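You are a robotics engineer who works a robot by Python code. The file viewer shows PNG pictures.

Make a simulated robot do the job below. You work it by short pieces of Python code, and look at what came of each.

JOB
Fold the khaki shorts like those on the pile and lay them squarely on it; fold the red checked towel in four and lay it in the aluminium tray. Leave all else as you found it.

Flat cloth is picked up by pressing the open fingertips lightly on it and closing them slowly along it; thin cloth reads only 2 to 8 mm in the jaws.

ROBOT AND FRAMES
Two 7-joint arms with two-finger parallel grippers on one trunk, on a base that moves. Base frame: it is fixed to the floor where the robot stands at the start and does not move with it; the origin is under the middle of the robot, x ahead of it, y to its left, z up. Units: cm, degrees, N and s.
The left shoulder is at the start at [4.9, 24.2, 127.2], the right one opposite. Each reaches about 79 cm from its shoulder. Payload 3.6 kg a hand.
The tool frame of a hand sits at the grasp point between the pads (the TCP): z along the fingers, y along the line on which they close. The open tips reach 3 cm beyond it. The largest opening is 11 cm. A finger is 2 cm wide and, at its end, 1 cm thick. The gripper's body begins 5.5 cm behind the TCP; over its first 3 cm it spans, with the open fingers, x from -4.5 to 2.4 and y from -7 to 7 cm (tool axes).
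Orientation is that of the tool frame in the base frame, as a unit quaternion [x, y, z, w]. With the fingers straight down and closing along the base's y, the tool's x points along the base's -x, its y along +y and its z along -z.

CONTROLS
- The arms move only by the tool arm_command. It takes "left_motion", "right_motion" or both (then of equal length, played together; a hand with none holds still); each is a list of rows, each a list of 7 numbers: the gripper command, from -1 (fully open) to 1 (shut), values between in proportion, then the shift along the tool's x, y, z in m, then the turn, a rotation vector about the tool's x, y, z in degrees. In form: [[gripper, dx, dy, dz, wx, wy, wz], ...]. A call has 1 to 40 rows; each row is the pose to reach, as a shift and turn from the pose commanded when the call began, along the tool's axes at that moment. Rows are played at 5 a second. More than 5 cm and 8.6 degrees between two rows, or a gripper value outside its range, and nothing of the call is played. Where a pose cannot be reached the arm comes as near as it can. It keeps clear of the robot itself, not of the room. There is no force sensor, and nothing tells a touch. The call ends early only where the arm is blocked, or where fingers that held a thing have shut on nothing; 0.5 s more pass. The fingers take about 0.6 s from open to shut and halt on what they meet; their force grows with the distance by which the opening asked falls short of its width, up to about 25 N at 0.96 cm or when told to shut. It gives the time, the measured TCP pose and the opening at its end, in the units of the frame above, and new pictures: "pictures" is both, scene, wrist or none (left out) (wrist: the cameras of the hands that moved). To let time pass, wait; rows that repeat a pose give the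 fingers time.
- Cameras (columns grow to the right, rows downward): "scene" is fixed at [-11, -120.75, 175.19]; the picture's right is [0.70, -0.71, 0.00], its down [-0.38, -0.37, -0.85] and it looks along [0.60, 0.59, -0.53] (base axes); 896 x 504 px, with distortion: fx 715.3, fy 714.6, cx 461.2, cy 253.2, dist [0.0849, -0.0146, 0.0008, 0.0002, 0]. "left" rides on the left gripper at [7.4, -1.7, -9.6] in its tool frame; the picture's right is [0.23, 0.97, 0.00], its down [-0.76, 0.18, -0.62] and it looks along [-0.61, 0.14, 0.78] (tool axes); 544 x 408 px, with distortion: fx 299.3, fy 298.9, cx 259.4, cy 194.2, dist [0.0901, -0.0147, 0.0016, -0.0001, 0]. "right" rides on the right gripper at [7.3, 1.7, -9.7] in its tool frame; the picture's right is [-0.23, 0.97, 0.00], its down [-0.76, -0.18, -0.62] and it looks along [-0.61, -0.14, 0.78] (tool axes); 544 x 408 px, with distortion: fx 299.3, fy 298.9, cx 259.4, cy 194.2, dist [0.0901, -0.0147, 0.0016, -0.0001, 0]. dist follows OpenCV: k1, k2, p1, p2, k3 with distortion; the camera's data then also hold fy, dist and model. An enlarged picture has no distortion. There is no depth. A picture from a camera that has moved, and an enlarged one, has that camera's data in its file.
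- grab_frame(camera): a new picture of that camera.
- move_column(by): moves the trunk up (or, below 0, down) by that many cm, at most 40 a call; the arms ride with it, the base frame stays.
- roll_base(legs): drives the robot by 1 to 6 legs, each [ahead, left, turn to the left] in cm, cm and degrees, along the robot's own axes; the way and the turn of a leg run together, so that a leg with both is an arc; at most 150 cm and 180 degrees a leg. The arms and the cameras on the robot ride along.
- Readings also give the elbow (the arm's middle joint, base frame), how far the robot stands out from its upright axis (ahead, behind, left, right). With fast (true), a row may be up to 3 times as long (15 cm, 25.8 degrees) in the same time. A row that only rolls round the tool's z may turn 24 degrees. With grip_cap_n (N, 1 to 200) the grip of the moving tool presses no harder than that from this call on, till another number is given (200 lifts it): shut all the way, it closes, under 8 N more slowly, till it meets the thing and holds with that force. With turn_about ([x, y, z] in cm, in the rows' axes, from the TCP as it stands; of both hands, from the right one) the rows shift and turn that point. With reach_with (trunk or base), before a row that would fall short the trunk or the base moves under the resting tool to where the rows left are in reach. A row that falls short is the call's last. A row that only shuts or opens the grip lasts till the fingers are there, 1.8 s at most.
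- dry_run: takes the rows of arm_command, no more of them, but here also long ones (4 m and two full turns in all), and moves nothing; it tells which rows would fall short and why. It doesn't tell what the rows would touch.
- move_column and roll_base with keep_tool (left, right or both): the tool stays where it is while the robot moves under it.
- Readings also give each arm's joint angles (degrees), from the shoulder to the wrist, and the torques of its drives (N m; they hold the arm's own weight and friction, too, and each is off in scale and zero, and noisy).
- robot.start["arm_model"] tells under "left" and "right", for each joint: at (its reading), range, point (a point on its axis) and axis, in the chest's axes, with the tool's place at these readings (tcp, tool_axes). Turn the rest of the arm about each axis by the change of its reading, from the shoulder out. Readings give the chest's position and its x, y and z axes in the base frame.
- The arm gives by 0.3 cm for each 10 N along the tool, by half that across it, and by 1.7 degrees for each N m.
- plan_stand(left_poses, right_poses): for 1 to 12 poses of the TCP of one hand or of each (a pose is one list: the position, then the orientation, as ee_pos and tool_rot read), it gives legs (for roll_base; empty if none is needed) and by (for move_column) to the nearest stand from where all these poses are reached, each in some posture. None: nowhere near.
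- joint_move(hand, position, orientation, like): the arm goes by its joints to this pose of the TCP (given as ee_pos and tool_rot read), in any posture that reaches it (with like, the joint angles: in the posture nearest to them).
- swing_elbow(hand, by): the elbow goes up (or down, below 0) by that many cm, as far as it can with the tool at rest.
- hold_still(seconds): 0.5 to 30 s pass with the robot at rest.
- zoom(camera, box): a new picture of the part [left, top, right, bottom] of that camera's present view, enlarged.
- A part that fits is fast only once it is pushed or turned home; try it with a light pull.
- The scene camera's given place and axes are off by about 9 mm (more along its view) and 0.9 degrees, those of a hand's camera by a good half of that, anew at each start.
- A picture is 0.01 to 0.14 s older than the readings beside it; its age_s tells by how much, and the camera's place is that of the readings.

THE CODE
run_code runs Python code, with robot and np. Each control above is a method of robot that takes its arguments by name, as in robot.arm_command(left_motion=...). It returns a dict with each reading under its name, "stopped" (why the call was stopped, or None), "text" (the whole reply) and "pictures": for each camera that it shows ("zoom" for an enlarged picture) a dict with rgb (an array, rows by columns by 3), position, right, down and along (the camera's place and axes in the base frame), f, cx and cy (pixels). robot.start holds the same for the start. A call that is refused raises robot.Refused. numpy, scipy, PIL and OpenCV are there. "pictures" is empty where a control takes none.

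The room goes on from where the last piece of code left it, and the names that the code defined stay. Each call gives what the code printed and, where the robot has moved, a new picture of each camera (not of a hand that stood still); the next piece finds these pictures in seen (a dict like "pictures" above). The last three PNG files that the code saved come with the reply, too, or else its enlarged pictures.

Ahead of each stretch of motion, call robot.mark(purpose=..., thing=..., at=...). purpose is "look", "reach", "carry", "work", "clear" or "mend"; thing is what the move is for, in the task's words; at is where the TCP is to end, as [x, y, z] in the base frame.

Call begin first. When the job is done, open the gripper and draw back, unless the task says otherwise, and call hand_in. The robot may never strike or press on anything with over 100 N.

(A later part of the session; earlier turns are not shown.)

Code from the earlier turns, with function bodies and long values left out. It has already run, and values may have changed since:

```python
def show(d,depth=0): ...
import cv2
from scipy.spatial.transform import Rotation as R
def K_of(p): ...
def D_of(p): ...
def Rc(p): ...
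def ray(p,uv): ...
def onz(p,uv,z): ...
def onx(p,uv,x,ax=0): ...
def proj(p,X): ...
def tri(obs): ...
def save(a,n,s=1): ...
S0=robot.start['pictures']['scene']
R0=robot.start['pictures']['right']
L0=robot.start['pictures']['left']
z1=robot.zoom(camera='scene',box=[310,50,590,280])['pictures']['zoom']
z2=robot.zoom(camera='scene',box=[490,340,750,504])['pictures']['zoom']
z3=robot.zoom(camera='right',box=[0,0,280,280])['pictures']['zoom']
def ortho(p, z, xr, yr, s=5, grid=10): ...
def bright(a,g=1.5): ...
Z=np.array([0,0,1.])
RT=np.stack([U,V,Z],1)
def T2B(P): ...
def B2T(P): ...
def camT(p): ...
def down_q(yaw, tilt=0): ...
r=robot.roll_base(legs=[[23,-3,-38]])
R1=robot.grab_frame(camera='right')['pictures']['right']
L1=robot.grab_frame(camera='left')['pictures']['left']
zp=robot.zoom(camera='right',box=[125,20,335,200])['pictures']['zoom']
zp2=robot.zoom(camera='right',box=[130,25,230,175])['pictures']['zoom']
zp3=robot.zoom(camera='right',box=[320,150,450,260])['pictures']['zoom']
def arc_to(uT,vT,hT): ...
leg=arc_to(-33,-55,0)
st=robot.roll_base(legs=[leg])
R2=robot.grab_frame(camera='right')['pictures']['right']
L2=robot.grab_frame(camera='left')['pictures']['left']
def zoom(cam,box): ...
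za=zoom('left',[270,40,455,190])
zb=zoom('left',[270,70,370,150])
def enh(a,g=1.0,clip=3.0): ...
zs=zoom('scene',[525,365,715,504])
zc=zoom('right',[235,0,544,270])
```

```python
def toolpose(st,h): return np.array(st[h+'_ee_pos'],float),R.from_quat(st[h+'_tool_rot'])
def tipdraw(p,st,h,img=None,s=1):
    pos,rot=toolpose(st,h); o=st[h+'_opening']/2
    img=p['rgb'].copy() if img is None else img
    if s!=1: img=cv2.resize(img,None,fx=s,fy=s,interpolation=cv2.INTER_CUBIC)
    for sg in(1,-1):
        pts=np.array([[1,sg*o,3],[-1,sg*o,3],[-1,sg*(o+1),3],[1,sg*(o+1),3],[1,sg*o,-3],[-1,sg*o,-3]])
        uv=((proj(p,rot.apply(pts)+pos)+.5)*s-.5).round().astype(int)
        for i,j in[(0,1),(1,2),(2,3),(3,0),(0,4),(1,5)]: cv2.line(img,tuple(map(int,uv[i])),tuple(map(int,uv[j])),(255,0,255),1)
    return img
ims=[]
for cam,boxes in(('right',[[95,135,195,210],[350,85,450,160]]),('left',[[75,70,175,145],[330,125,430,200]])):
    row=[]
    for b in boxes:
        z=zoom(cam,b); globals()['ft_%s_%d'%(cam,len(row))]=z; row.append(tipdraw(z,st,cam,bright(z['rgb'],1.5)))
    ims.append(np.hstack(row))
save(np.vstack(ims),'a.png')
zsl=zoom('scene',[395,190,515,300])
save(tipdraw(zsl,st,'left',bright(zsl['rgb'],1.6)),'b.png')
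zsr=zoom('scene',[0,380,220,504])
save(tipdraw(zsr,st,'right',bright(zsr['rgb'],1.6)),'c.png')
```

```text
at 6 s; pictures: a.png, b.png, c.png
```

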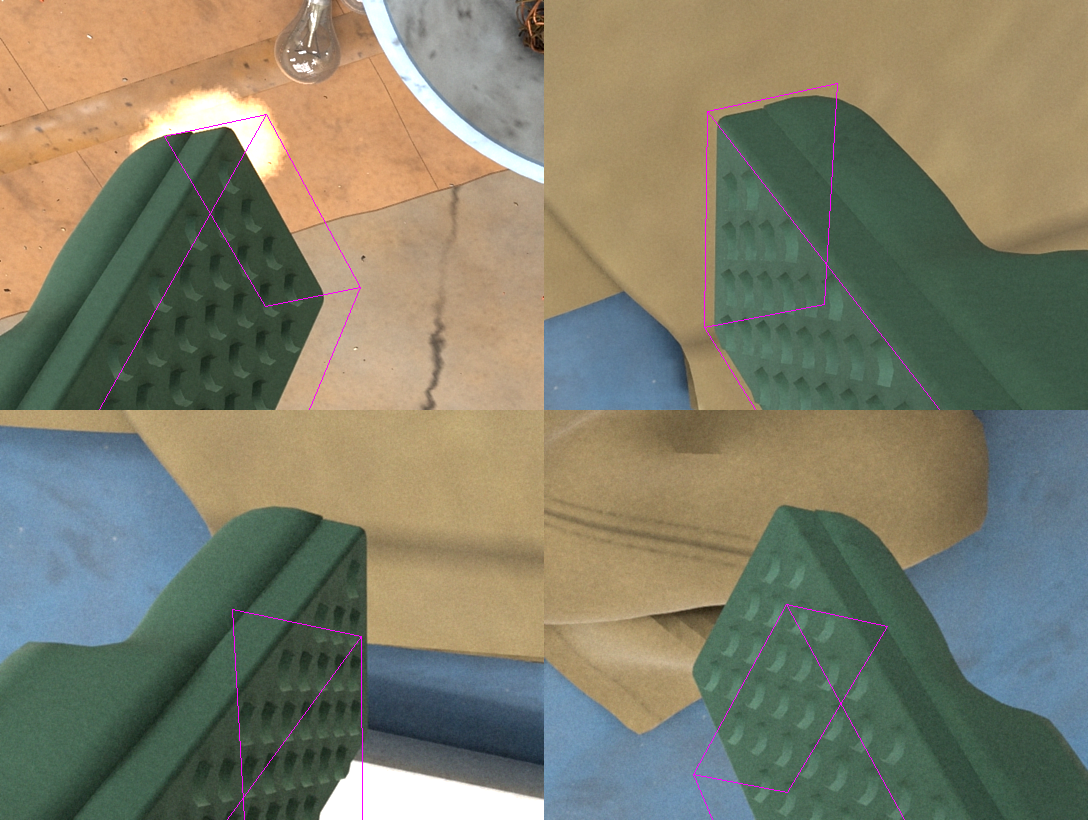

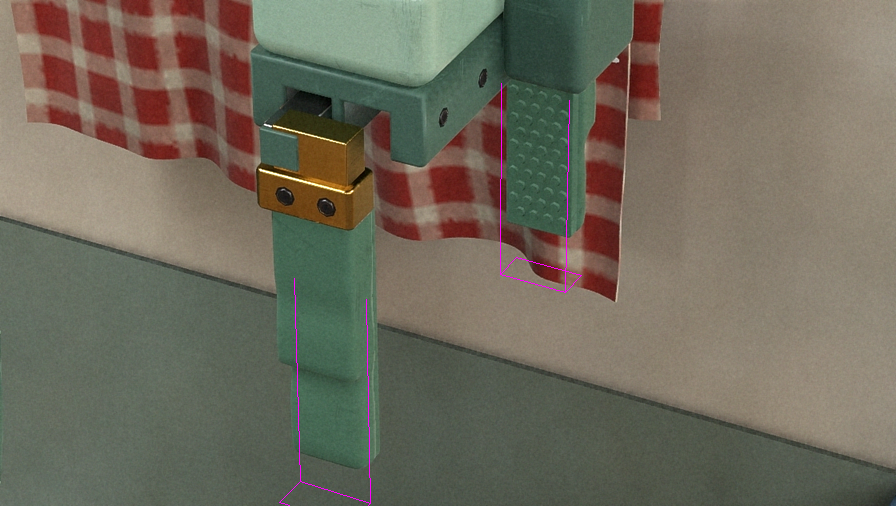

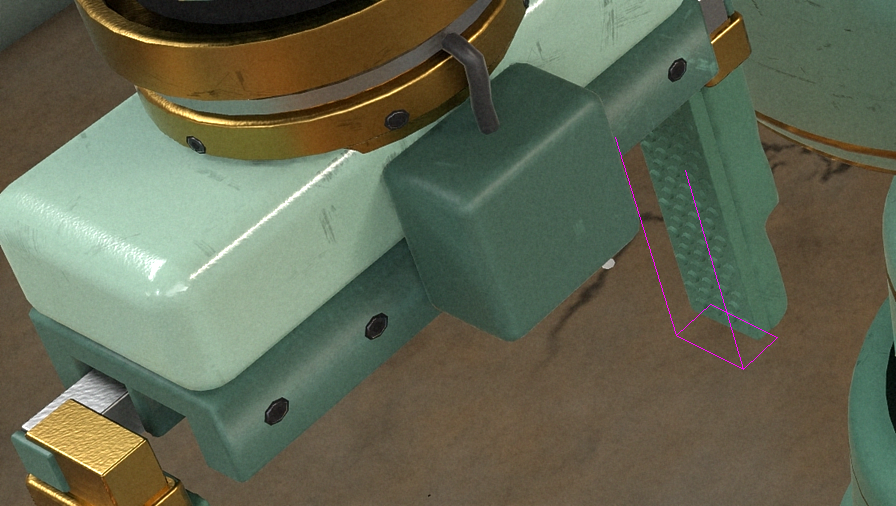

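```python
from scipy.optimize import least_squares
def tag(p,cam,st_):
    p['cam']=cam
    if cam!='scene': p['tp'],p['tr']=toolpose(st_,cam)
    return p
st0=robot.start; st1=r
for p in(S0,z1,z2,zs,zsl,zsr): tag(p,'scene',None)
for p in(R0,z3): tag(p,'right',st0)
tag(L0,'left',st0); tag(L1,'left',st1)
for p in(R1,zp,zp2,zp3): tag(p,'right',st1)
for p in(R2,zc,ft_right_0,ft_right_1): tag(p,'right',st)
for p in(L2,za,zb,ft_left_0,ft_left_1): tag(p,'left',st)
def zoom(cam,box):
    return tag(robot.zoom(camera=cam,box=[float(b) for b in box])['pictures']['zoom'],cam,st)
def grab(cam): return tag(robot.grab_frame(camera=cam)['pictures'][cam],cam,st)
CAL={k:np.zeros(6) for k in('scene','left','right')}
def fix(p,cal=None):
    c=(CAL if cal is None else cal)[p['cam']]; q=dict(p)
    if p['cam']=='scene': dp=c[:3]; dr=R.from_rotvec(np.radians(c[3:]))
    else: dp=p['tr'].apply(c[:3]); dr=R.from_rotvec(p['tr'].apply(np.radians(c[3:])))
    q['position']=np.array(p['position'])+dp
    for k in('right','down','along'): q[k]=dr.apply(np.array(p[k],float))
    return q
def C(p): return camT(fix(p))
tabviews=[zoom('scene',[410,280,680,504]),zoom('scene',[620,290,896,504]),zoom('left',[200,0,400,150]),zoom('left',[360,0,544,200]),zoom('left',[0,0,230,170]),zoom('right',[240,0,400,140]),zoom('right',[260,130,420,260]),z3,zp,zp3,za,zc]
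def bluemask(im):
    im=cv2.GaussianBlur(im,(0,0),2).astype(int); return (im[...,2]>im[...,0]+12)&(im[...,2]>im[...,1]+4)
def hp(im):
    g=np.log(im.astype(np.float32).mean(2)+5); return cv2.GaussianBlur(g,(0,0),1.3)-cv2.GaussianBlur(g,(0,0),7)
def match(views,z,s=6,half=24,srch=24,thr=.6,pairs=None):
    xr=(0,62);yr=(-104,0)
    os_=[ortho(C(p),z,xr,yr,s,0) for p in views]; ms=[cv2.erode(bluemask(o).astype(np.uint8),np.ones((9,9))) for o in os_]; hs=[hp(o)*m for o,m in zip(os_,ms)]
    out=[]
    for i in range(len(views)):
        for j in range(i+1,len(views)):
            if pairs and not pairs(i,j): continue
            if np.linalg.norm(np.array(views[i]['position'])-views[j]['position'])<2: continue
            got=[]
            for r_ in range(half,hs[i].shape[0]-half,half):
                for c_ in range(half,hs[i].shape[1]-half,half):
                    if ms[i][r_-half:r_+half,c_-half:c_+half].mean()<.97 or ms[j][r_-half:r_+half,c_-half:c_+half].mean()<.7: continue
                    Hj=cv2.copyMakeBorder(hs[j],srch,srch,srch,srch,cv2.BORDER_CONSTANT)
                    res=cv2.matchTemplate(Hj[r_-half:r_+half+2*srch,c_-half:c_+half+2*srch],hs[i][r_-half:r_+half,c_-half:c_+half],cv2.TM_CCOEFF_NORMED)
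                    _,mx,_,loc=cv2.minMaxLoc(res)
                    if mx<thr: continue
                    Pi=[xr[1]-r_/s,yr[1]-c_/s,z];Pj=[xr[1]-(r_+loc[1]-srch)/s,yr[1]-(c_+loc[0]-srch)/s,z]
                    got.append((Pi,Pj))
            if len(got)>=2:
                d=np.array([np.subtract(b,a_)[:2] for a_,b in got]); med=np.median(d,0); keep=np.linalg.norm(d-med,axis=1)<1.0
                print(i,j,len(got),keep.sum(),med)
                for (Pi,Pj),k in zip(got,keep):
                    if k: out.append([(views[i],proj(C(views[i]),Pi)[0]),(views[j],proj(C(views[j]),Pj)[0])])
    return out
tabobs=match(tabviews,81,thr=.55); print(len(tabobs))
save(np.zeros((8,8,3),np.uint8),'a.png')
```

```text
0 2 2 2 [-0.75 -2.92]
0 3 4 3 [-0.25 -2.92]
0 7 14 10 [ 0.58 -2.83]
1 7 7 7 [ 0.67 -3.17]
2 7 7 7 [1.  0.5]
3 7 8 7 [0.92 1.75]
36
at 6 s; pictures: a.png
```

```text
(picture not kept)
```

```python
A_=lambda x,y,s=1:((x+.5)/s-.5,(y+.5)/s-.5)
free=[[(zs,A_(1160,455,1.5)),(za,A_(470,787,2))],
[(zs,A_(628,665,1.5)),(zb,A_(238,668,2)),(zp3,A_(243,477,2))],
[(z3,(101,184)),(zp,(385,392.5)),(L2,(216,121)),(R2,(482,133))],
[(zp,A_(143,498,2)),(R2,(314,147)),(L2,(39,57))],
[(zp,A_(184,537,2)),(R2,(325,151)),(L2,(53,67))],
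[(zp,A_(388,708,2)),(R2,(377,163))],
[(zb,A_(147,483,2)),(zp3,A_(197,353,2))],
[(z3,(219,50)),(zp,A_(943,265,2))],
[(S0,(492,253)),(L1,(347,187))],
]
tabm=[[(S0,(556,294)),(R0,(312,256)),(L1,(314,202))]]
known=[]
def kn(p,uv,h,loc,st_,w=1):
    pos,rot=toolpose(st_,h); known.append((p,uv,rot.apply(loc)+pos,w))
for p,h,sg,u1,u2 in[(ft_right_0,'right',-1,(230,126),(325,295)),(ft_right_1,'right',1,(174,119),(171,335)),(ft_left_0,'left',-1,(366,118),(367,320)),(ft_left_1,'left',1,(236,94),(148,260))]:
    kn(p,u1,h,[1,sg*5.5,3],st,0.05);kn(p,u2,h,[-1,sg*5.5,3],st,0.05)
kn(zsl,(506,222),'left',[1,5.5,3],st,.4);kn(zsl,(568,238),'left',[-1,5.5,3],st,.4);kn(zsl,(297,455),'left',[1,-6.4,3],st,.4);kn(zsl,(365,472),'left',[-1,-6.4,3],st,.4)
kn(zsr,(693,307),'right',[1,5.5,3],st,.4);kn(zsr,(762,339),'right',[-1,5.5,3],st,.4)
ZT=81.
def solve_ba(verbose=True):
    global ZT
    cache={}
    def nrm(p,uv):
        k=(id(p),tuple(uv))
        if k not in cache:
            n=cv2.undistortPoints(np.array(uv,float).reshape(-1,1,2),K_of(p),D_of(p)).reshape(2); d=Rc(p)@np.r_[n,1]; cache[k]=d/np.linalg.norm(d)
        return cache[k]
    def res(x,parts=False):
        cal={'scene':x[:6],'left':x[6:12],'right':x[12:18]}; zt=x[18]; fx={}
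        def rr(p,uv):
            if id(p) not in fx:
                c=cal[p['cam']]
                if p['cam']=='scene': dp=c[:3]; dr=R.from_rotvec(np.radians(c[3:]))
                else: dp=p['tr'].apply(c[:3]); dr=R.from_rotvec(p['tr'].apply(np.radians(c[3:])))
                fx[id(p)]=(np.array(p['position'])+dp,dr.as_matrix())
            o,M=fx[id(p)]; return o,M@nrm(p,uv)
        r1=[];r2=[];r3=[]
        for ob in free:
            rs=[rr(*o) for o in ob]; Ms=[np.eye(3)-np.outer(d,d) for o,d in rs]
            X=np.linalg.solve(sum(Ms),sum(M@o for M,(o,d) in zip(Ms,rs)))
            for M,(o,d) in zip(Ms,rs): r1+=list(M@(X-o)/.25)
        for ob in tabobs+tabm:
            P=np.array([(o+d*(zt-o[2])/d[2])[:2] for o,d in[rr(*o) for o in ob]]); r2+=list((P-P.mean(0)).ravel()/.4)
        for p,uv,X,w in known:
            o,d=rr(p,uv); r3+=list(np.cross(X-o,d)/w)
        pr=np.r_[x[:3]/.7,x[3:6]/.7,x[6:9]/.5,x[9:12]/.5,x[12:15]/.5,x[15:18]/.5]
        if parts: return [np.sqrt(np.mean(np.square(k))) for k in(r1,r2,r3,pr)]
        return np.r_[r1,r2,r3,pr]
    x=least_squares(res,np.r_[CAL['scene'],CAL['left'],CAL['right'],ZT],loss='soft_l1',f_scale=2).x
    CAL.update(scene=x[:6],left=x[6:12],right=x[12:18]); ZT=x[18]
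    if verbose: print(CAL,ZT,res(x,True))
solve_ba()
for ob in free+tabm: print(tri([(C(p),uv) for p,uv in ob]))
tabobs=match(tabviews,ZT,thr=.45,srch=12); solve_ba()
for ob in free+tabm: print(tri([(C(p),uv) for p,uv in ob]))
```

```text
{'scene': array([ 0.12,  0.3 , -0.07, -0.38,  0.98, -0.2 ]), 'left': array([-0.56,  0.04, -0.65, -0.32, -0.48, -0.17]), 'right': array([-0.29,  0.19,  0.47,  0.52,  0.34, -0.1 ])} 80.4818095747114 [np.float64(0.2607636676586222), np.float64(0.28998297456152067), np.float64(0.45877038866553654), np.float64(0.7430534293257846)]
(array([ 39.23, -30.76,  81.24]), [0.13226142002140678, 0.13226142002141075])
(array([ 27.67, -49.21,  85.31]), [0.19892881036529467, 0.13770115708071823, 0.06368062857941423])
(array([ 28.89, -64.49,  82.91]), [0.18638094318010687, 0.11547148801507914, 0.11502888965057309, 0.022677439250869822])
(array([ 24.74, -95.73,  82.66]), [0.043884505593230295, 0.06970983710121154, 0.05288420282138235])
(array([ 25.82, -93.68,  83.02]), [0.04369037079904929, 0.0641108949838336, 0.021488991583036632])
(array([ 31.83, -83.17,  82.27]), [0.018649152217955028, 0.018649152217963608])
(array([ 25.27, -51.72,  82.94]), [0.029794409552349143, 0.02979440955234685])
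(array([  3.29, -68.46,  82.97]), [0.055262594964255285, 0.05526259496425089])
(array([-11.46,  -8.78,  92.41]), [0.2336719408109608, 0.23367194081096976])
(array([ 0.53, -0.4 , 80.08]), [0.25518203951956686, 0.18398392811555342, 0.0906755095459568])
0 3 16 16 [0.17 0.  ]
0 7 19 17 [0.   0.17]
1 3 14 14 [0. 0.]
1 7 11 10 [0. 0.]
2 7 8 8 [0. 0.]
3 7 11 11 [0. 0.]
{'scene': array([-0.04,  0.47, -0.13, -0.31,  0.99, -0.44]), 'left': array([-0.55,  0.03, -0.64, -0.36, -0.52, -0.24]), 'right': array([-0.29,  0.18,  0.47,  0.5 ,  0.34, -0.14])} 80.23441394320442 [np.float64(0.2799074671349838), np.float64(0.1514177361468193), np.float64(0.4508053614229942), np.float64(0.7704515341208861)]
(array([ 39.34, -30.62,  81.04]), [0.07762969842276926, 0.07762969842277345])
(array([ 27.69, -49.16,  85.24]), [0.1502381764337116, 0.10645556204208276, 0.052124662858385996])
(array([ 28.92, -64.44,  82.87]), [0.2035853031903872, 0.11006515091004208, 0.14717420199263354, 0.032240897288984195])
(array([ 24.8 , -95.71,  82.58]), [0.028389327954596755, 0.08462499202507513, 0.08414214017927979])
(array([ 25.89, -93.65,  82.94]), [0.0620071223899742, 0.05048356017377861, 0.011833110601385517])
(array([ 31.82, -83.13,  82.27]), [0.016028144666634336, 0.016028144666651936])
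(array([ 25.32, -51.65,  82.86]), [0.011844284798815326, 0.011844284798826132])
(array([  3.28, -68.44,  82.97]), [0.05372719604576722, 0.05372719604576487])
(array([-11.4 ,  -8.48,  92.22]), [0.30396807399437575, 0.3039680739943615])
(array([ 0.61, -0.03, 79.79]), [0.3101073003946422, 0.20275675854972625, 0.11329911945195759])
at 6 s; pictures: none, as the robot has not moved
```

```python
q1=zoom('scene',[535,400,595,470]); q2=zoom('left',[325,55,405,115])
save(enh(q1,1.2),'a.png',1.3); save(enh(q2,1.1),'b.png',2)
save(enh(ortho(C(za),83,(5,45),(-58,-10),20,5),1.1),'c.png')
print(tri([(C(zs),A_(330,350,1.5)),(C(za),A_(525,238,2))]))
print(tri([(C(zs),A_(203,207,1.5)),(C(za),A_(770,60,2))]))
```

```text
(array([ 15.57, -39.54,  82.89]), [0.045104100291484275, 0.04510410029149646])
(array([  8.79, -32.99,  80.2 ]), [0.07328759899262134, 0.07328759899261647])
at 6 s; pictures: a.png, b.png, c.png
```

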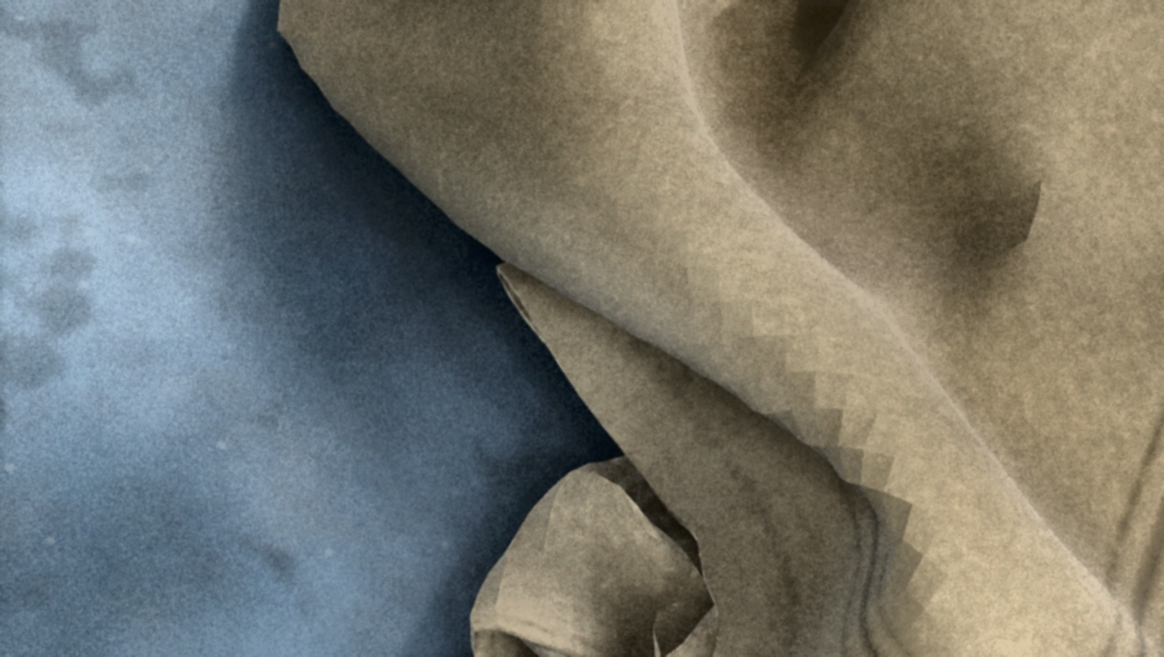

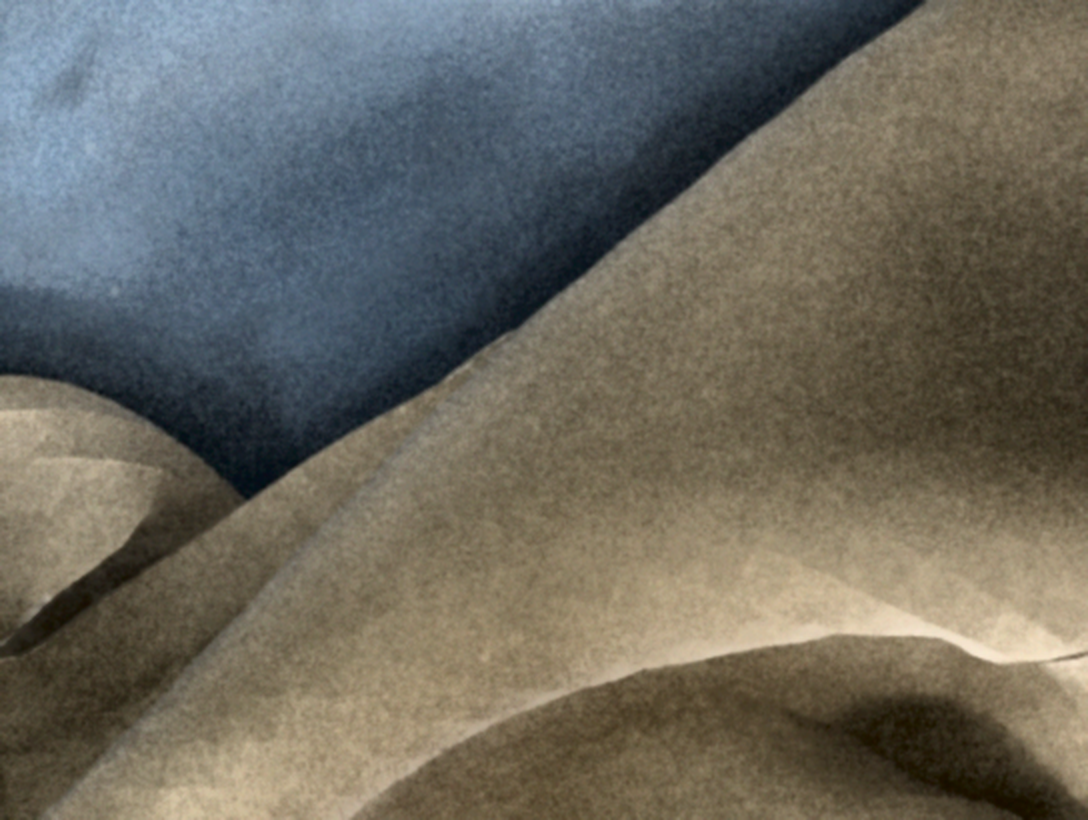

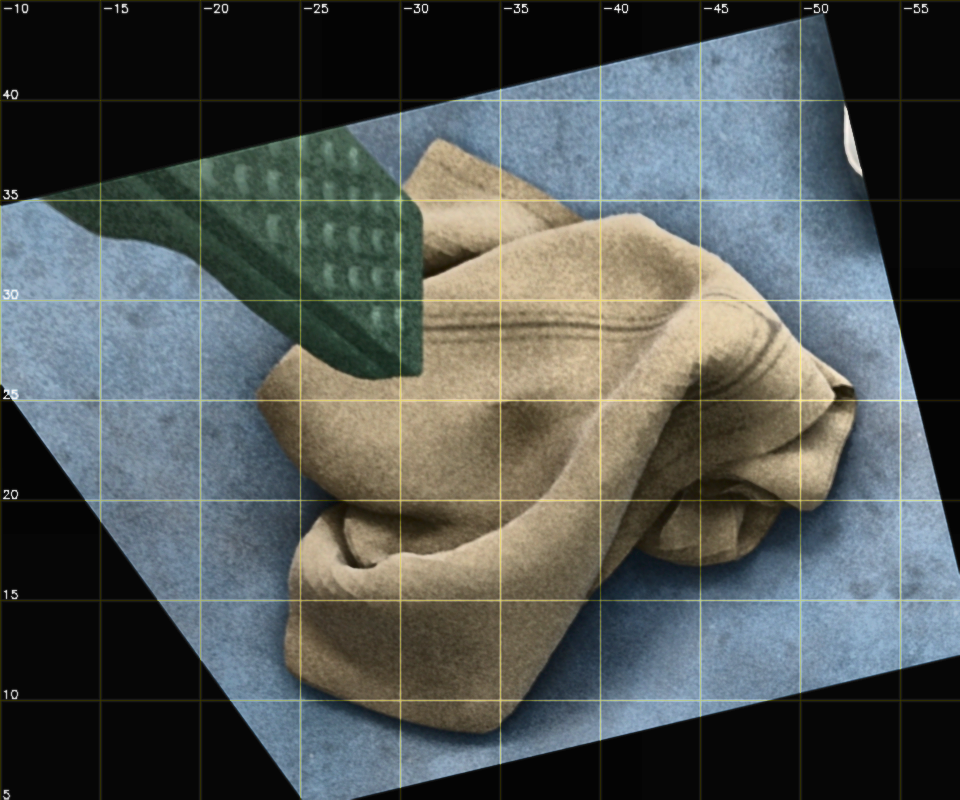

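```python
RB=R.from_matrix(RT)
def poseT(h,s=None):
    s=st if s is None else s
    return B2T(s[h+'_ee_pos']), RB.inv()*R.from_quat(s[h+'_tool_rot'])
def rotT(zdir,xdir=None,ydir=None):
    z=np.array(zdir,float);z/=np.linalg.norm(z)
    if xdir is not None:
        x=np.array(xdir,float);x-=z*(x@z);x/=np.linalg.norm(x);y=np.cross(z,x)
    else:
        y=np.array(ydir,float);y-=z*(y@z);y/=np.linalg.norm(y);x=np.cross(y,z)
    return R.from_matrix(np.stack([x,y,z],1))
def row(p0,r0,p,r_,g):
    return [float(g)]+[float(x) for x in r0.inv().apply(np.array(p)-p0)/100]+[float(x) for x in np.degrees((r0.inv()*r_).as_rotvec())]
p0,r0=poseT('left')
for u in(20,26,30,34,38,42,46,50):
    d=robot.dry_run(left_motion=[row(p0,r0,[u,-31,83],rotT([0,0,-1],[-1,0,0]),-1)]); print(u,d['text'])
print(d.keys())
```

```text
20 every row is in reach
26 left hand would fall short: row 1 (row 1: joint 7 at its end (1 is at the shoulder); short by 3.1 cm and 0.0 degrees; another posture of the arm reaches the last pose; with reach_with the robot looks for a place from which the rows are in reach)
30 left hand would fall short: row 1 (row 1: joint 7 at its end (1 is at the shoulder); short by 9.1 cm and 0.0 degrees; the last pose is in reach with the trunk moved by -15.0 cm; with reach_with the robot looks for a place from which the rows are in reach)
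34 left hand would fall short: row 1 (row 1: joint 7 at its end (1 is at the shoulder); short by 15.0 cm and 0.0 degrees; the last pose is in reach with the trunk moved by -20.0 cm; with reach_with the robot looks for a place from which the rows are in reach)
38 left hand would fall short: row 1 (row 1: joint 7 at its end (1 is at the shoulder); short by 20.8 cm and 0.0 degrees; the last pose is in reach with the trunk moved by -30.0 cm; with reach_with the robot looks for a place from which the rows are in reach)
42 left hand would fall short: row 1 (row 1: joint 7 at its end (1 is at the shoulder); short by 26.5 cm and 0.0 degrees; the last pose is in reach with the trunk moved by -30.0 cm; with reach_with the robot looks for a place from which the rows are in reach)
46 left hand would fall short: row 1 (row 1: joint 7 at its end (1 is at the shoulder); short by 31.7 cm and 0.0 degrees; no clear posture reaches the last pose from here; it does with the base 10.0 cm ahead and 0.0 to the left and the trunk moved by -30.0; with reach_with the robot looks for a place from which the rows are in reach)
50 left hand would fall short: row 1 (row 1: joint 7 at its end (1 is at the shoulder); short by 36.9 cm and 0.0 degrees; no clear posture reaches the last pose from here; it does with the base 20.0 cm ahead and 0.0 to the left and the trunk moved by -15.0; with reach_with the robot looks for a place from which the rows are in reach)
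dict_keys(['stopped', 'text', 'left hand would fall short', 'pictures'])
at 6 s; pictures: scene
```

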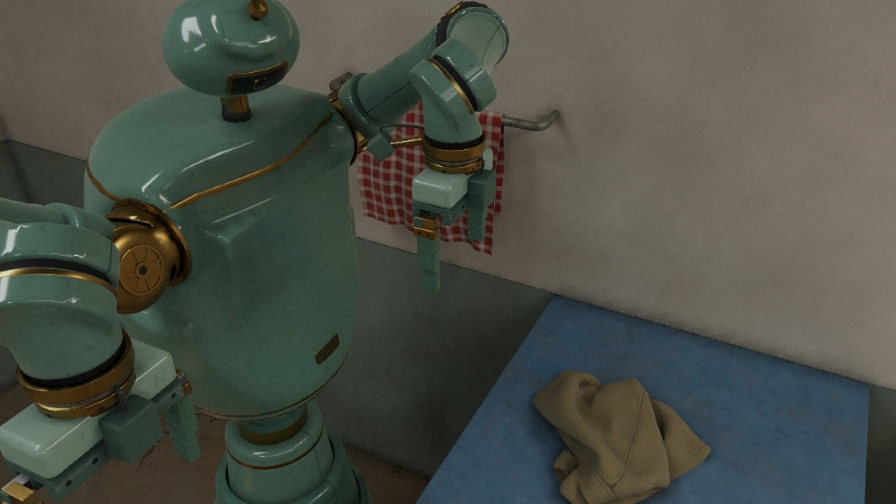

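```python
from scipy.spatial.transform import Slerp
from scipy.interpolate import PchipInterpolator, CubicSpline
AM=robot.start['arm_model']
def fk_chest(h,q):
    m=AM[h]; Rm=np.eye(3); t=np.zeros(3); pts=[]
    for i in range(7):
        ax=np.array(m['axis'][i]);ax=ax/np.linalg.norm(ax);pt=np.array(m['point'][i]); pts.append(Rm@pt+t)
        Ri=R.from_rotvec(ax*np.radians(q[i]-m['at'][i])).as_matrix()
        t=t+Rm@(pt-Ri@pt); Rm=Rm@Ri
    return Rm@np.array(m['tcp'])+t, Rm@np.array(m['tool_axes']).T, np.array(pts)
def chestT(s=None):
    s=st if s is None else s
    return B2T(s['chest position']), RT.T@np.array(s['chest axes']).T
def fk(h,q,ch=None):
    c,M=chestT() if ch is None else ch; p,Rm,pts=fk_chest(h,q)
    return M@p+c,R.from_matrix(M@Rm),pts@M.T+c
def ik(h,p,r_,q0,ch=None,w=.02):
    lo,hi=np.array(AM[h]['range']).T
    def f(q):
        P,Rr,_=fk(h,q,ch); return np.r_[P-p,np.degrees((Rr*r_.inv()).as_rotvec())*.4,w*(q-q0)]
    s=least_squares(f,np.clip(q0,lo+.1,hi-.1),bounds=(lo,hi)); e=f(s.x)
    return s.x,np.linalg.norm(e[:3]),np.linalg.norm(e[3:6])/.4
print(fk('left',st['left_joint angles'])[0],poseT('left')[0],fk('right',st['right_joint angles'])[0],poseT('right')[0])
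CMD={}
def cur(h): return CMD[h] if h in CMD else poseT(h)
GR={'left':-1.,'right':-1.}
def g_of(op): return 1-2*op/11.
def dense(h,wps,N=200):
    # wps: list of (pos,rot,grip); knots equally timed by default -> dense path
    p0,r0=cur(h); P=[np.array(p0)];Q=[r0];G=[GR[h]]
    for w in wps:
        P.append(np.array(w[0],float) if w[0] is not None else P[-1]);Q.append(w[1] if w[1] is not None else Q[-1]);G.append(w[2] if len(w)>2 and w[2] is not None else G[-1])
    return np.array(P),R.concatenate(Q),np.array(G)
def plan(left=None,right=None,v=3.6,w=6.5,ease=True,minrows=1,times=None):
    D={h:dense(h,x) for h,x in(('left',left),('right',right)) if x}
    n=len(next(iter(D.values()))[0]); assert all(len(d[0])==n for d in D.values())
    dur=np.zeros(n-1)
    for P,Q,G in D.values():
        dur=np.maximum(dur,np.maximum(np.linalg.norm(np.diff(P,axis=0),axis=1)/v,np.degrees((Q[:-1].inv()*Q[1:]).magnitude())/w))
    dur=np.maximum(dur,.3)
    if times is not None: dur=np.maximum(dur,times)
    tk=np.r_[0,np.cumsum(dur)]; N=max(int(np.ceil(tk[-1]))+(2 if ease else 0),minrows)
    while True:
        wt=np.ones(N)
        if ease and N>=4: wt[[0,-1]]=.35; wt[[1,-2]]=.75
        t=np.minimum(np.cumsum(wt)/wt.sum()*tk[-1],tk[-1]); out={}; ok=True
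        for h,(P,Q,G) in D.items():
            pp=PchipInterpolator(tk,P)(t) if n>2 else P[0]+np.outer(t/tk[-1],P[1]-P[0]); qq=Slerp(tk,Q)(t); gg=np.interp(t,tk,G); out[h]=(pp,qq,gg)
            qa=R.concatenate([Q[0],qq])
            if np.linalg.norm(np.diff(np.vstack([P[:1],pp]),axis=0),axis=1).max()>4.9 or np.degrees((qa[:-1].inv()*qa[1:]).magnitude()).max()>8.4: ok=False
        if ok: return out
        N+=1
def rows_of(pl,a=0,b=None):
    o={}
    for h,(pp,qq,gg) in pl.items():
        p0,r0=cur(h); o[h+'_motion']=[row(p0,r0,pp[i],qq[i],np.clip(gg[i],-1,1)) for i in range(a,len(pp) if b is None else min(b,len(pp)))]
    return o
def dry(pl):
    n=len(next(iter(pl.values()))[0]); o=rows_of(pl)
    if n>40:
        idx=np.unique(np.linspace(0,n-1,40).round().astype(int)); o={k:[v[i] for i in idx] for k,v in o.items()}
    t=robot.dry_run(**o)['text']; print(n,'rows:',t); return t.startswith('every')
def predict(pl,every=4,ch=None):
    for h,(pp,qq,gg) in pl.items():
        q=np.array(st[h+'_joint angles'])
        for i in range(len(pp)):
            q,e,ea=ik(h,pp[i],qq[i],q,ch,w=.01)
            if i%every==0 or i==len(pp)-1: print(h,i,q.round(0),'elbow',fk(h,q,ch)[2][3].round(0),'err %.1f %.1f'%(e,ea))
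def status():
    for h in('left','right'):
        p,r_=poseT(h); M=r_.as_matrix()
        print(h,'p',p,'z',M[:,2],'x',M[:,0],'open',st[h+'_opening'],'elbow',B2T(st[h+'_elbow']).round(0),'q',np.round(st[h+'_joint angles']), 'dev',(p-CMD[h][0]) if h in CMD else None)
    c,M=chestT(); print('base',B2T(st['robot x, y, heading'][:2]+[0])[:2],'hd %.1f'%(st['robot x, y, heading'][2]+73),'chest',c,'bow %.1f'%np.degrees(np.arcsin(-M[2,0])),st['trunk travel left (down, up)'],st['stands out'],'t',st['clock'])
def go(pl,**kw):
    global st
    n=len(next(iter(pl.values()))[0]); k=int(np.ceil(n/40)); m=int(np.ceil(n/k))
    for a in range(0,n,m):
        st=robot.arm_command(**rows_of(pl,a,a+m),**kw); i=min(a+m,n)-1
        bad=st['stopped'] or 'short' in st['text']
        for h,(pp,qq,gg) in pl.items(): CMD[h]=(pp[i],qq[i]); GR[h]=float(gg[i])
        if bad:
            print('STOP',st['stopped'],[l for l in st['text'].split('\n') if 'short' in l or 'block' in l]); status(); CMD.clear(); return False
    return True
def mark(purpose,thing,at): robot.mark(purpose=purpose,thing=thing,at=[float(x) for x in T2B(at)])
th=np.radians(45); e_in=np.array([.78,.62,0]); zt=e_in*np.cos(th)-Z*np.sin(th)
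rg=rotT(zt,[.62,-.78,0]); pg=np.array([16.5,-40.7,83.3])
pl=plan(left=[(pg-zt*10,rg,g_of(4)),(pg,rg,g_of(4))]); dry(pl); predict(pl)
rh=rotT([1,0,-.3],[0,0,-1])
pl=plan(left=[(pg-zt*10,rg,g_of(4)),(pg,rg,g_of(4)),(pg+[0,0,25],rg),([15,-42,148],rh)]); dry(pl); predict(pl)
```

```text
[  7.5  -60.59 130.25] [  7.58 -60.6  130.23] [  -0.57 -101.32  128.47] [  -0.56 -101.37  128.44]
26 rows: every row is in reach
left 0 [ 131.   -0.  -98.   75.  -90.  113. -141.] elbow [ -3. -34. 146.] err 0.0 0.0
left 4 [ 126.    6.  -97.   92.  -99.   99. -102.] elbow [ -1. -30. 143.] err 0.0 0.0
left 8 [ 121.    9. -101.  107. -115.   92.  -64.] elbow [  0. -29. 141.] err 0.0 0.0
left 12 [ 114.    8. -110.  115. -135.   95.  -29.] elbow [  2. -29. 137.] err 0.0 0.0
left 16 [ 105.    5. -120.  114. -153.  103.   -2.] elbow [  3. -30. 131.] err 0.0 0.0
left 20 [  93.    3. -128.  104. -164.  109.   20.] elbow [  3. -31. 124.] err 0.0 0.0
left 24 [  83.    5. -135.   84. -164.   93.   28.] elbow [  2. -30. 119.] err 0.0 0.0
left 25 [  81.    5. -135.   81. -164.   91.   27.] elbow [  2. -30. 118.] err 0.0 0.0
51 rows: every row is in reach
left 0 [ 131.   -0.  -98.   75.  -90.  113. -141.] elbow [ -3. -34. 146.] err 0.0 0.0
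left 4 [ 126.    6.  -97.   93.  -99.   99. -102.] elbow [ -1. -30. 143.] err 0.0 0.0
left 8 [ 121.    9. -101.  107. -115.   92.  -62.] elbow [  0. -29. 141.] err 0.0 0.0
left 12 [ 114.    8. -110.  115. -136.   95.  -28.] elbow [  2. -29. 137.] err 0.0 0.0
left 16 [ 104.    5. -121.  114. -154.  103.    0.] elbow [  3. -30. 131.] err 0.0 0.0
left 20 [  92.    3. -129.  102. -164.  108.   22.] elbow [  3. -31. 124.] err 0.0 0.0
left 24 [  81.    5. -135.   82. -164.   91.   27.] elbow [  2. -30. 118.] err 0.0 0.0
left 28 [ 101.   11. -131.  102. -156.  100.   22.] elbow [  3. -27. 129.] err 0.0 0.0
left 32 [ 122.   14. -126.  112. -145.  105.    5.] elbow [  0. -26. 140.] err 0.0 0.0
left 36 [ 139.   12. -127.  117. -140.  104.  -19.] elbow [ -5. -26. 148.] err 0.0 0.0
left 40 [ 153.   15. -127.  119. -137.   97.  -45.] elbow [-11. -25. 153.] err 0.0 0.0
left 44 [ 164.   20. -127.  118. -133.   85.  -72.] elbow [-16. -22. 155.] err 0.0 0.0
left 48 [ 169.   27. -125.  115. -125.   72. -102.] elbow [-19. -19. 155.] err 0.0 0.0
left 50 [ 170.   28. -125.  113. -122.   68. -111.] elbow [-19. -18. 154.] err 0.0 0.0
at 6 s; pictures: scene
```

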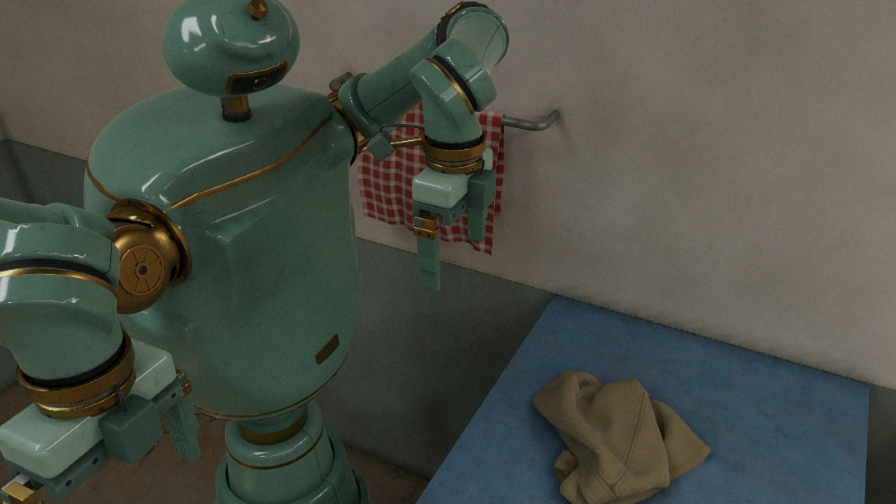

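```python
mark('reach','khaki shorts, waist corner',pg)
go(plan(left=[(pg-zt*9,rg,g_of(4))])); status()
La=grab('left'); Sa=zoom('scene',[470,330,670,504])
save(enh(Sa,1.2),'a.png')
```

```text
left p [ 11.6  -44.69  89.64] z [ 0.55  0.44 -0.71] x [ 0.62 -0.78  0.  ] open 4.08 elbow [  3. -32. 123.] q [  90.    2. -133.   98. -162.  104.   29.] dev [ 0.06 -0.05 -0.02]
right p [  -0.51 -101.38  128.41] z [-0.01  0.01 -1.  ] x [-1.   -0.    0.01] open 10.99 elbow [ -29. -102.  148.] q [  16.  133.   -9.  106.  164. -102.   37.] dev None
base [-32.74 -55.  ] hd 0.2 chest [-30.06 -54.92 127.41] bow 4.6 [-38.7, 37.6] [49.0, 29.0, 31.0, 54.0] t 11.6
at 12 s; pictures: scene, left, a.png
```

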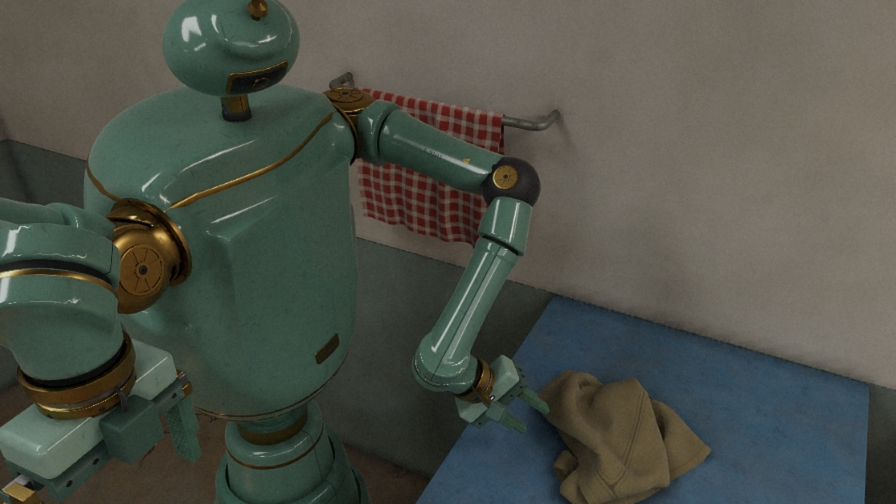

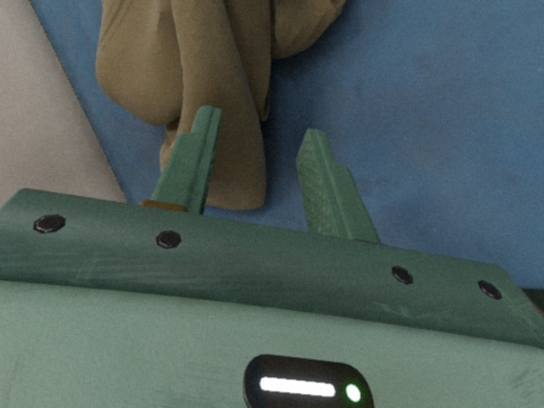

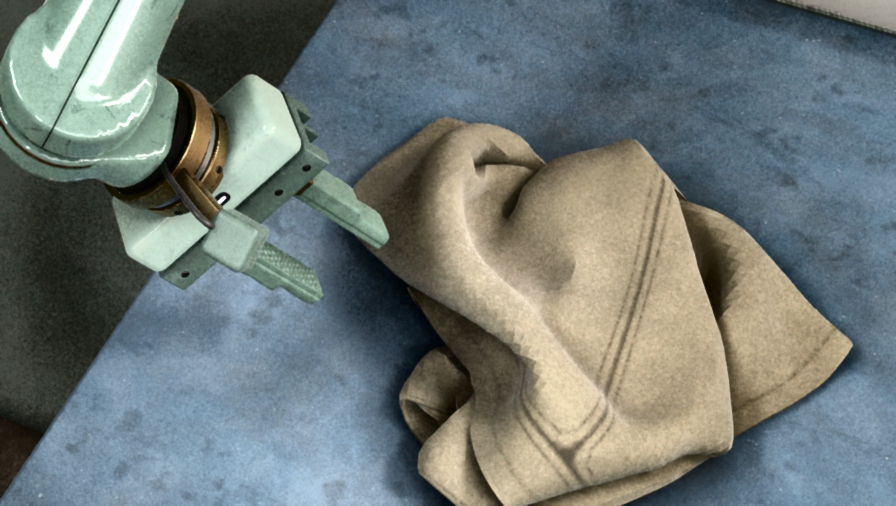

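```python
q3=zoom('left',[185,0,355,150]); q4=zoom('left',[225,65,305,135])
def dots(p,pts,img=None,s=1,col=(255,0,0)):
    img=(p['rgb'] if img is None else img).copy()
    if s!=1: img=cv2.resize(img,None,fx=s,fy=s,interpolation=cv2.INTER_CUBIC)
    for k,uv in enumerate((proj(C(p),pts)+.5)*s-.5):
        if np.abs(uv).max()<5000: cv2.circle(img,(int(uv[0]),int(uv[1])),4,col,1); cv2.putText(img,str(k),(int(uv[0])+5,int(uv[1])-4),0,.45,col,1)
    return img
save(dots(q3,[[15.57,-39.54,82.89],pg],enh(q3,1.1),2),'a.png'); save(enh(q4,1.1),'b.png',2)
```

```text
at 12 s; pictures: a.png, b.png
```

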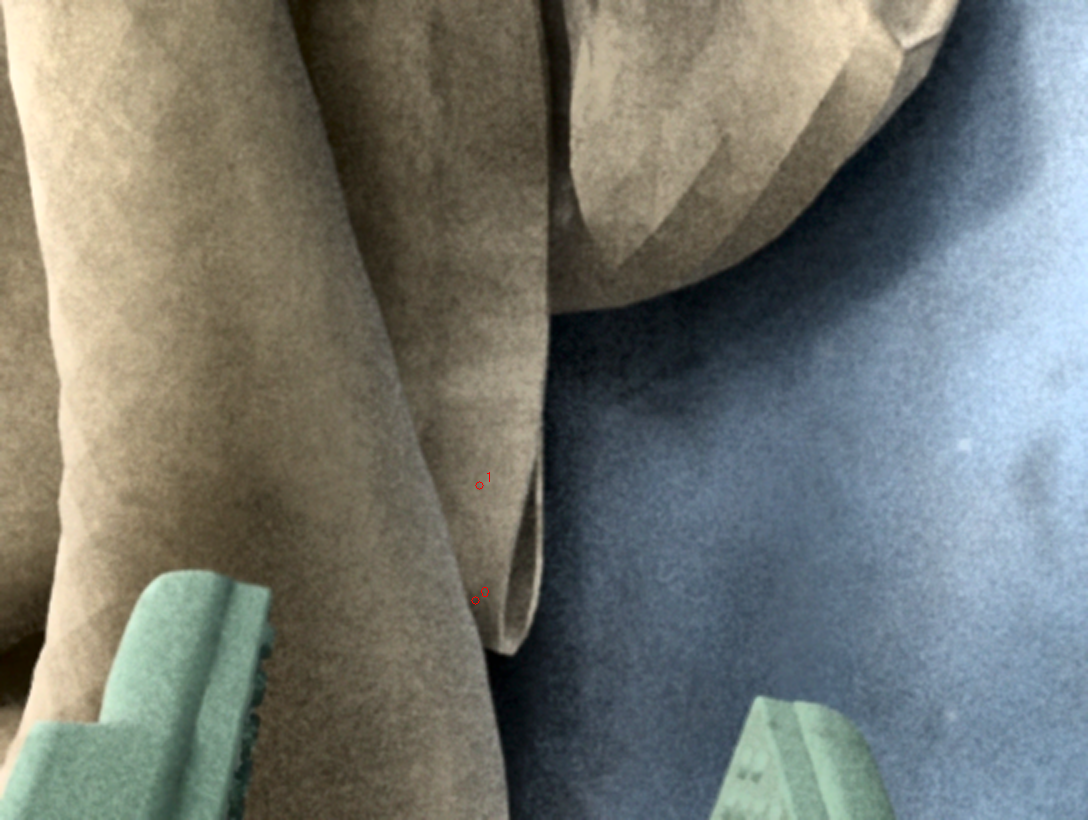

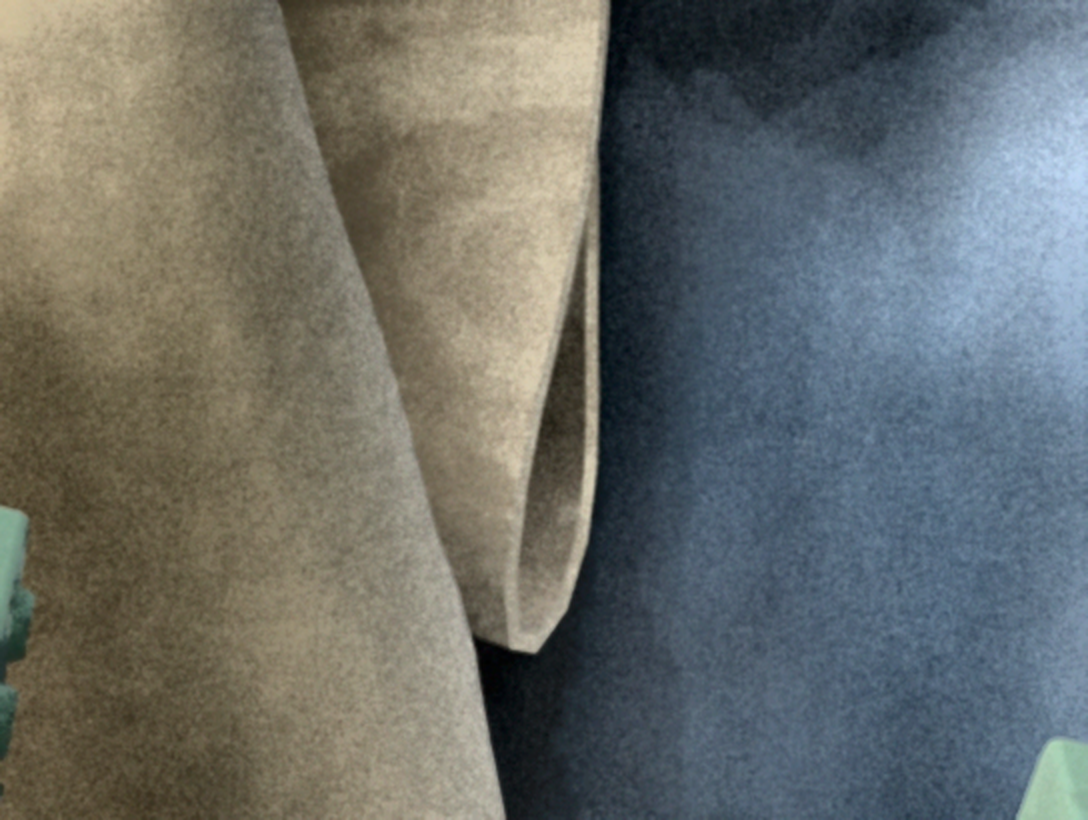

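```python
tip,e=tri([(C(q4),A_(525,648,2)),(C(q1),A_(502,265,1.3))]); print(tip,e)
tip2,e=tri([(C(q4),A_(525,648,2)),(C(q2),A_(515,330,2))]); print(tip2,e)
ed=np.array([.62,-.78,0])
def section(p,poly,s,off):
    # plane through tip+off*ed, normal ed: for a silhouette polyline give the line it cuts (as two pts)
    c=C(p); uv=(np.array(poly,float)+.5)/s-.5
    uv=np.vstack([np.linspace(uv[i],uv[i+1],30) for i in range(len(uv)-1)]); d=ray(c,uv); o=c['position']
    t=((tip+off*ed-o)@ed)/(d@ed); P=o+d*t[:,None]
    return np.c_[(P-tip)@e_in,P[:,2]]
import matplotlib; matplotlib.use('Agg'); import matplotlib.pyplot as plt
fig,axs=plt.subplots(1,2,figsize=(13,7))
for ax,off in zip(axs,(1.3,3)):
    for nm,p,poly,s in[('La ridge',q3,[(290,0),(345,190),(410,420),(485,650),(508,819)],2),('La ridge far',q3,[(8,0),(45,280),(62,450),(45,660)],2),('La edge',q3,[(540,0),(548,310),(540,440),(510,560),(500,650)],2),
      ('S ridge',q1,[(300,68),(400,170),(510,262),(660,345),(810,445),(870,490)],1.3),('S edge',q1,[(502,265),(560,360),(625,455),(695,535)],1.3),
      ('L2 ridge',q2,[(930,0),(700,180),(515,335),(400,450),(220,640),(50,815)],2),('L2 edge',q2,[(515,330),(400,405),(250,498),(0,658)],2)]:
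        S=section(p,poly,s,off); ax.plot(S[:,0],S[:,1],label=nm)
    ax.set_xlim(-5,9);ax.set_ylim(79,91);ax.set_aspect('equal');ax.grid();ax.legend();ax.axhline(ZT,c='k')
plt.tight_layout();plt.savefig('a.png',dpi=80)
```

```text
[ 15.15 -38.38  81.53] [0.04603261139026147, 0.04603261139027702]
[ 15.09 -38.36  81.42] [0.08039204532229781, 0.08039204532230607]
Traceback (most recent call last):
  File "code18", line 11, in <module>
    import matplotlib; matplotlib.use('Agg'); import matplotlib.pyplot as plt
    ^^^^^^^^^^^^^^^^^
ModuleNotFoundError: No module named 'matplotlib'
at 12 s; pictures: none, as the robot has not moved
```

```python
ims=[]
cols=[(255,0,0),(255,128,0),(255,0,255),(0,160,0),(0,200,200),(0,0,255),(100,100,100)]
for off in (1.3,3):
    im=np.full((600,640,3),255,np.uint8); f=lambda a_,b_:(int((a_+6)*40),int((93-b_)*40))
    for k in range(-6,11): cv2.line(im,f(k,78),f(k,93),(225,225,225)); cv2.putText(im,str(k),f(k,78.2),0,.4,(0,0,0))
    for k in range(78,94): cv2.line(im,f(-6,k),f(10,k),(225,225,225)); cv2.putText(im,str(k),f(-6,k),0,.4,(0,0,0))
    cv2.line(im,f(-6,ZT),f(10,ZT),(0,0,0))
    for j,(nm,p,poly,s) in enumerate([('La ridge',q3,[(290,0),(345,190),(410,420),(485,650),(508,819)],2),('La ridge far',q3,[(8,0),(45,280),(62,450),(45,660)],2),('La edge',q3,[(540,0),(548,310),(540,440),(510,560),(500,650)],2),
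      ('S ridge',q1,[(300,68),(400,170),(510,262),(660,345),(810,445),(870,490)],1.3),('S edge',q1,[(502,265),(560,360),(625,455),(695,535)],1.3),
      ('L2 ridge',q2,[(930,0),(700,180),(515,335),(400,450),(220,640),(50,815)],2),('L2 edge',q2,[(515,330),(400,405),(250,498),(0,658)],2)]):
        S=section(p,poly,s,off); cv2.polylines(im,[np.array([f(*x) for x in S])],False,cols[j],2); cv2.putText(im,nm,(480,20+18*j),0,.5,cols[j],1)
    ims.append(im)
save(np.hstack(ims),'a.png')
```

```text
at 12 s; pictures: a.png
```

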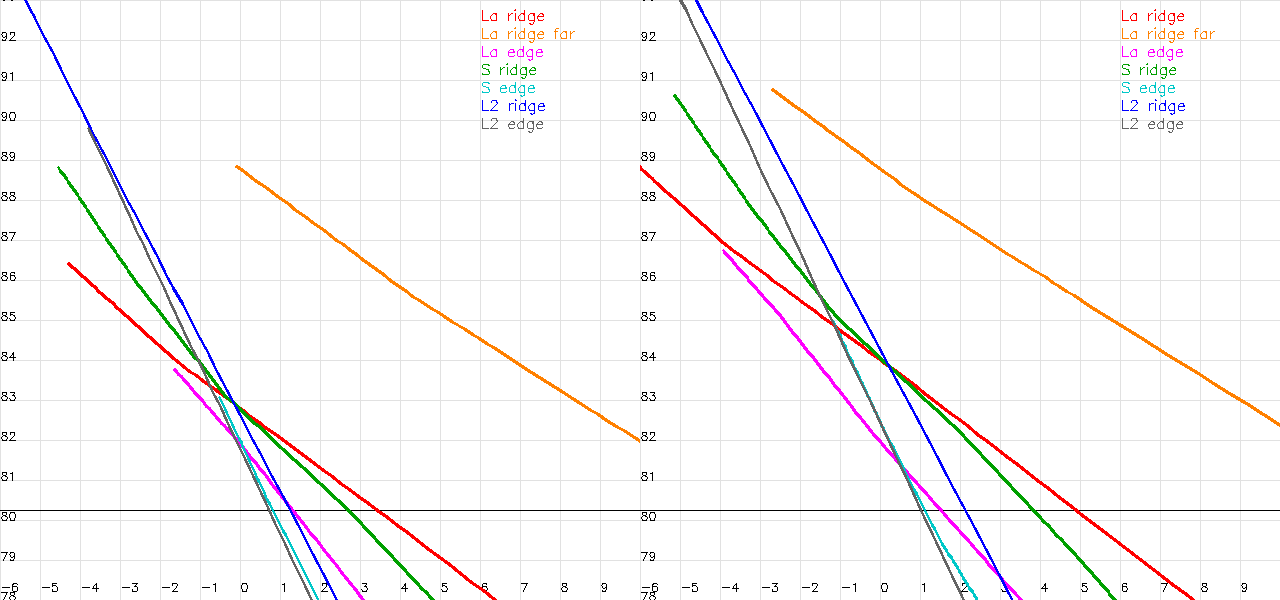

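```python
th=np.radians(37); w_=2.2; zt=e_in*np.cos(th)-Z*np.sin(th); rg=rotT(zt,ed)
def scoop(s,ztip):
    p=tip+2.0*ed+e_in*(s-3*np.cos(th)+w_/2*np.sin(th)); p[2]=ztip+3*np.sin(th)+(w_/2+1)*np.cos(th); return p
tq0=np.array(st['left_joint torques'])
pl=plan(left=[(scoop(-2.8,81.5),rg,g_of(w_)),(scoop(-2.2,80.05),rg,g_of(w_))],v=2.5,times=[0,2]); 
if dry(pl): go(pl)
status(); print(tq0,st['left_joint torques'])
q5=zoom('left',[170,40,370,210]); q6=zoom('scene',[500,385,610,470])
save(enh(q5,1.1),'a.png',1.5);save(enh(q6,1.2),'b.png')
```

```text
7 rows: every row is in reach
left p [ 13.34 -42.43  83.49] z [ 0.62  0.5  -0.61] x [ 0.62 -0.78 -0.  ] open 2.18 elbow [  2. -35. 118.] q [  82.   -4. -144.   84. -165.  100.   36.] dev [ 0.01 -0.06 -0.04]
right p [  -0.52 -101.38  128.42] z [-0.01  0.01 -1.  ] x [-1.   -0.    0.01] open 10.99 elbow [ -29. -102.  148.] q [  16.  133.   -9.  106.  164. -102.   37.] dev None
base [-32.74 -55.  ] hd 0.2 chest [-30.07 -54.92 127.41] bow 4.6 [-38.7, 37.6] [50.0, 29.0, 30.0, 54.0] t 13.3
[18.07  0.33  2.69 -0.24 -0.55  0.39 -0.03] [17.45, -1.34, 1.93, -1.11, -0.49, 0.36, -0.05]
at 13 s; pictures: scene, left, a.png, b.png
```

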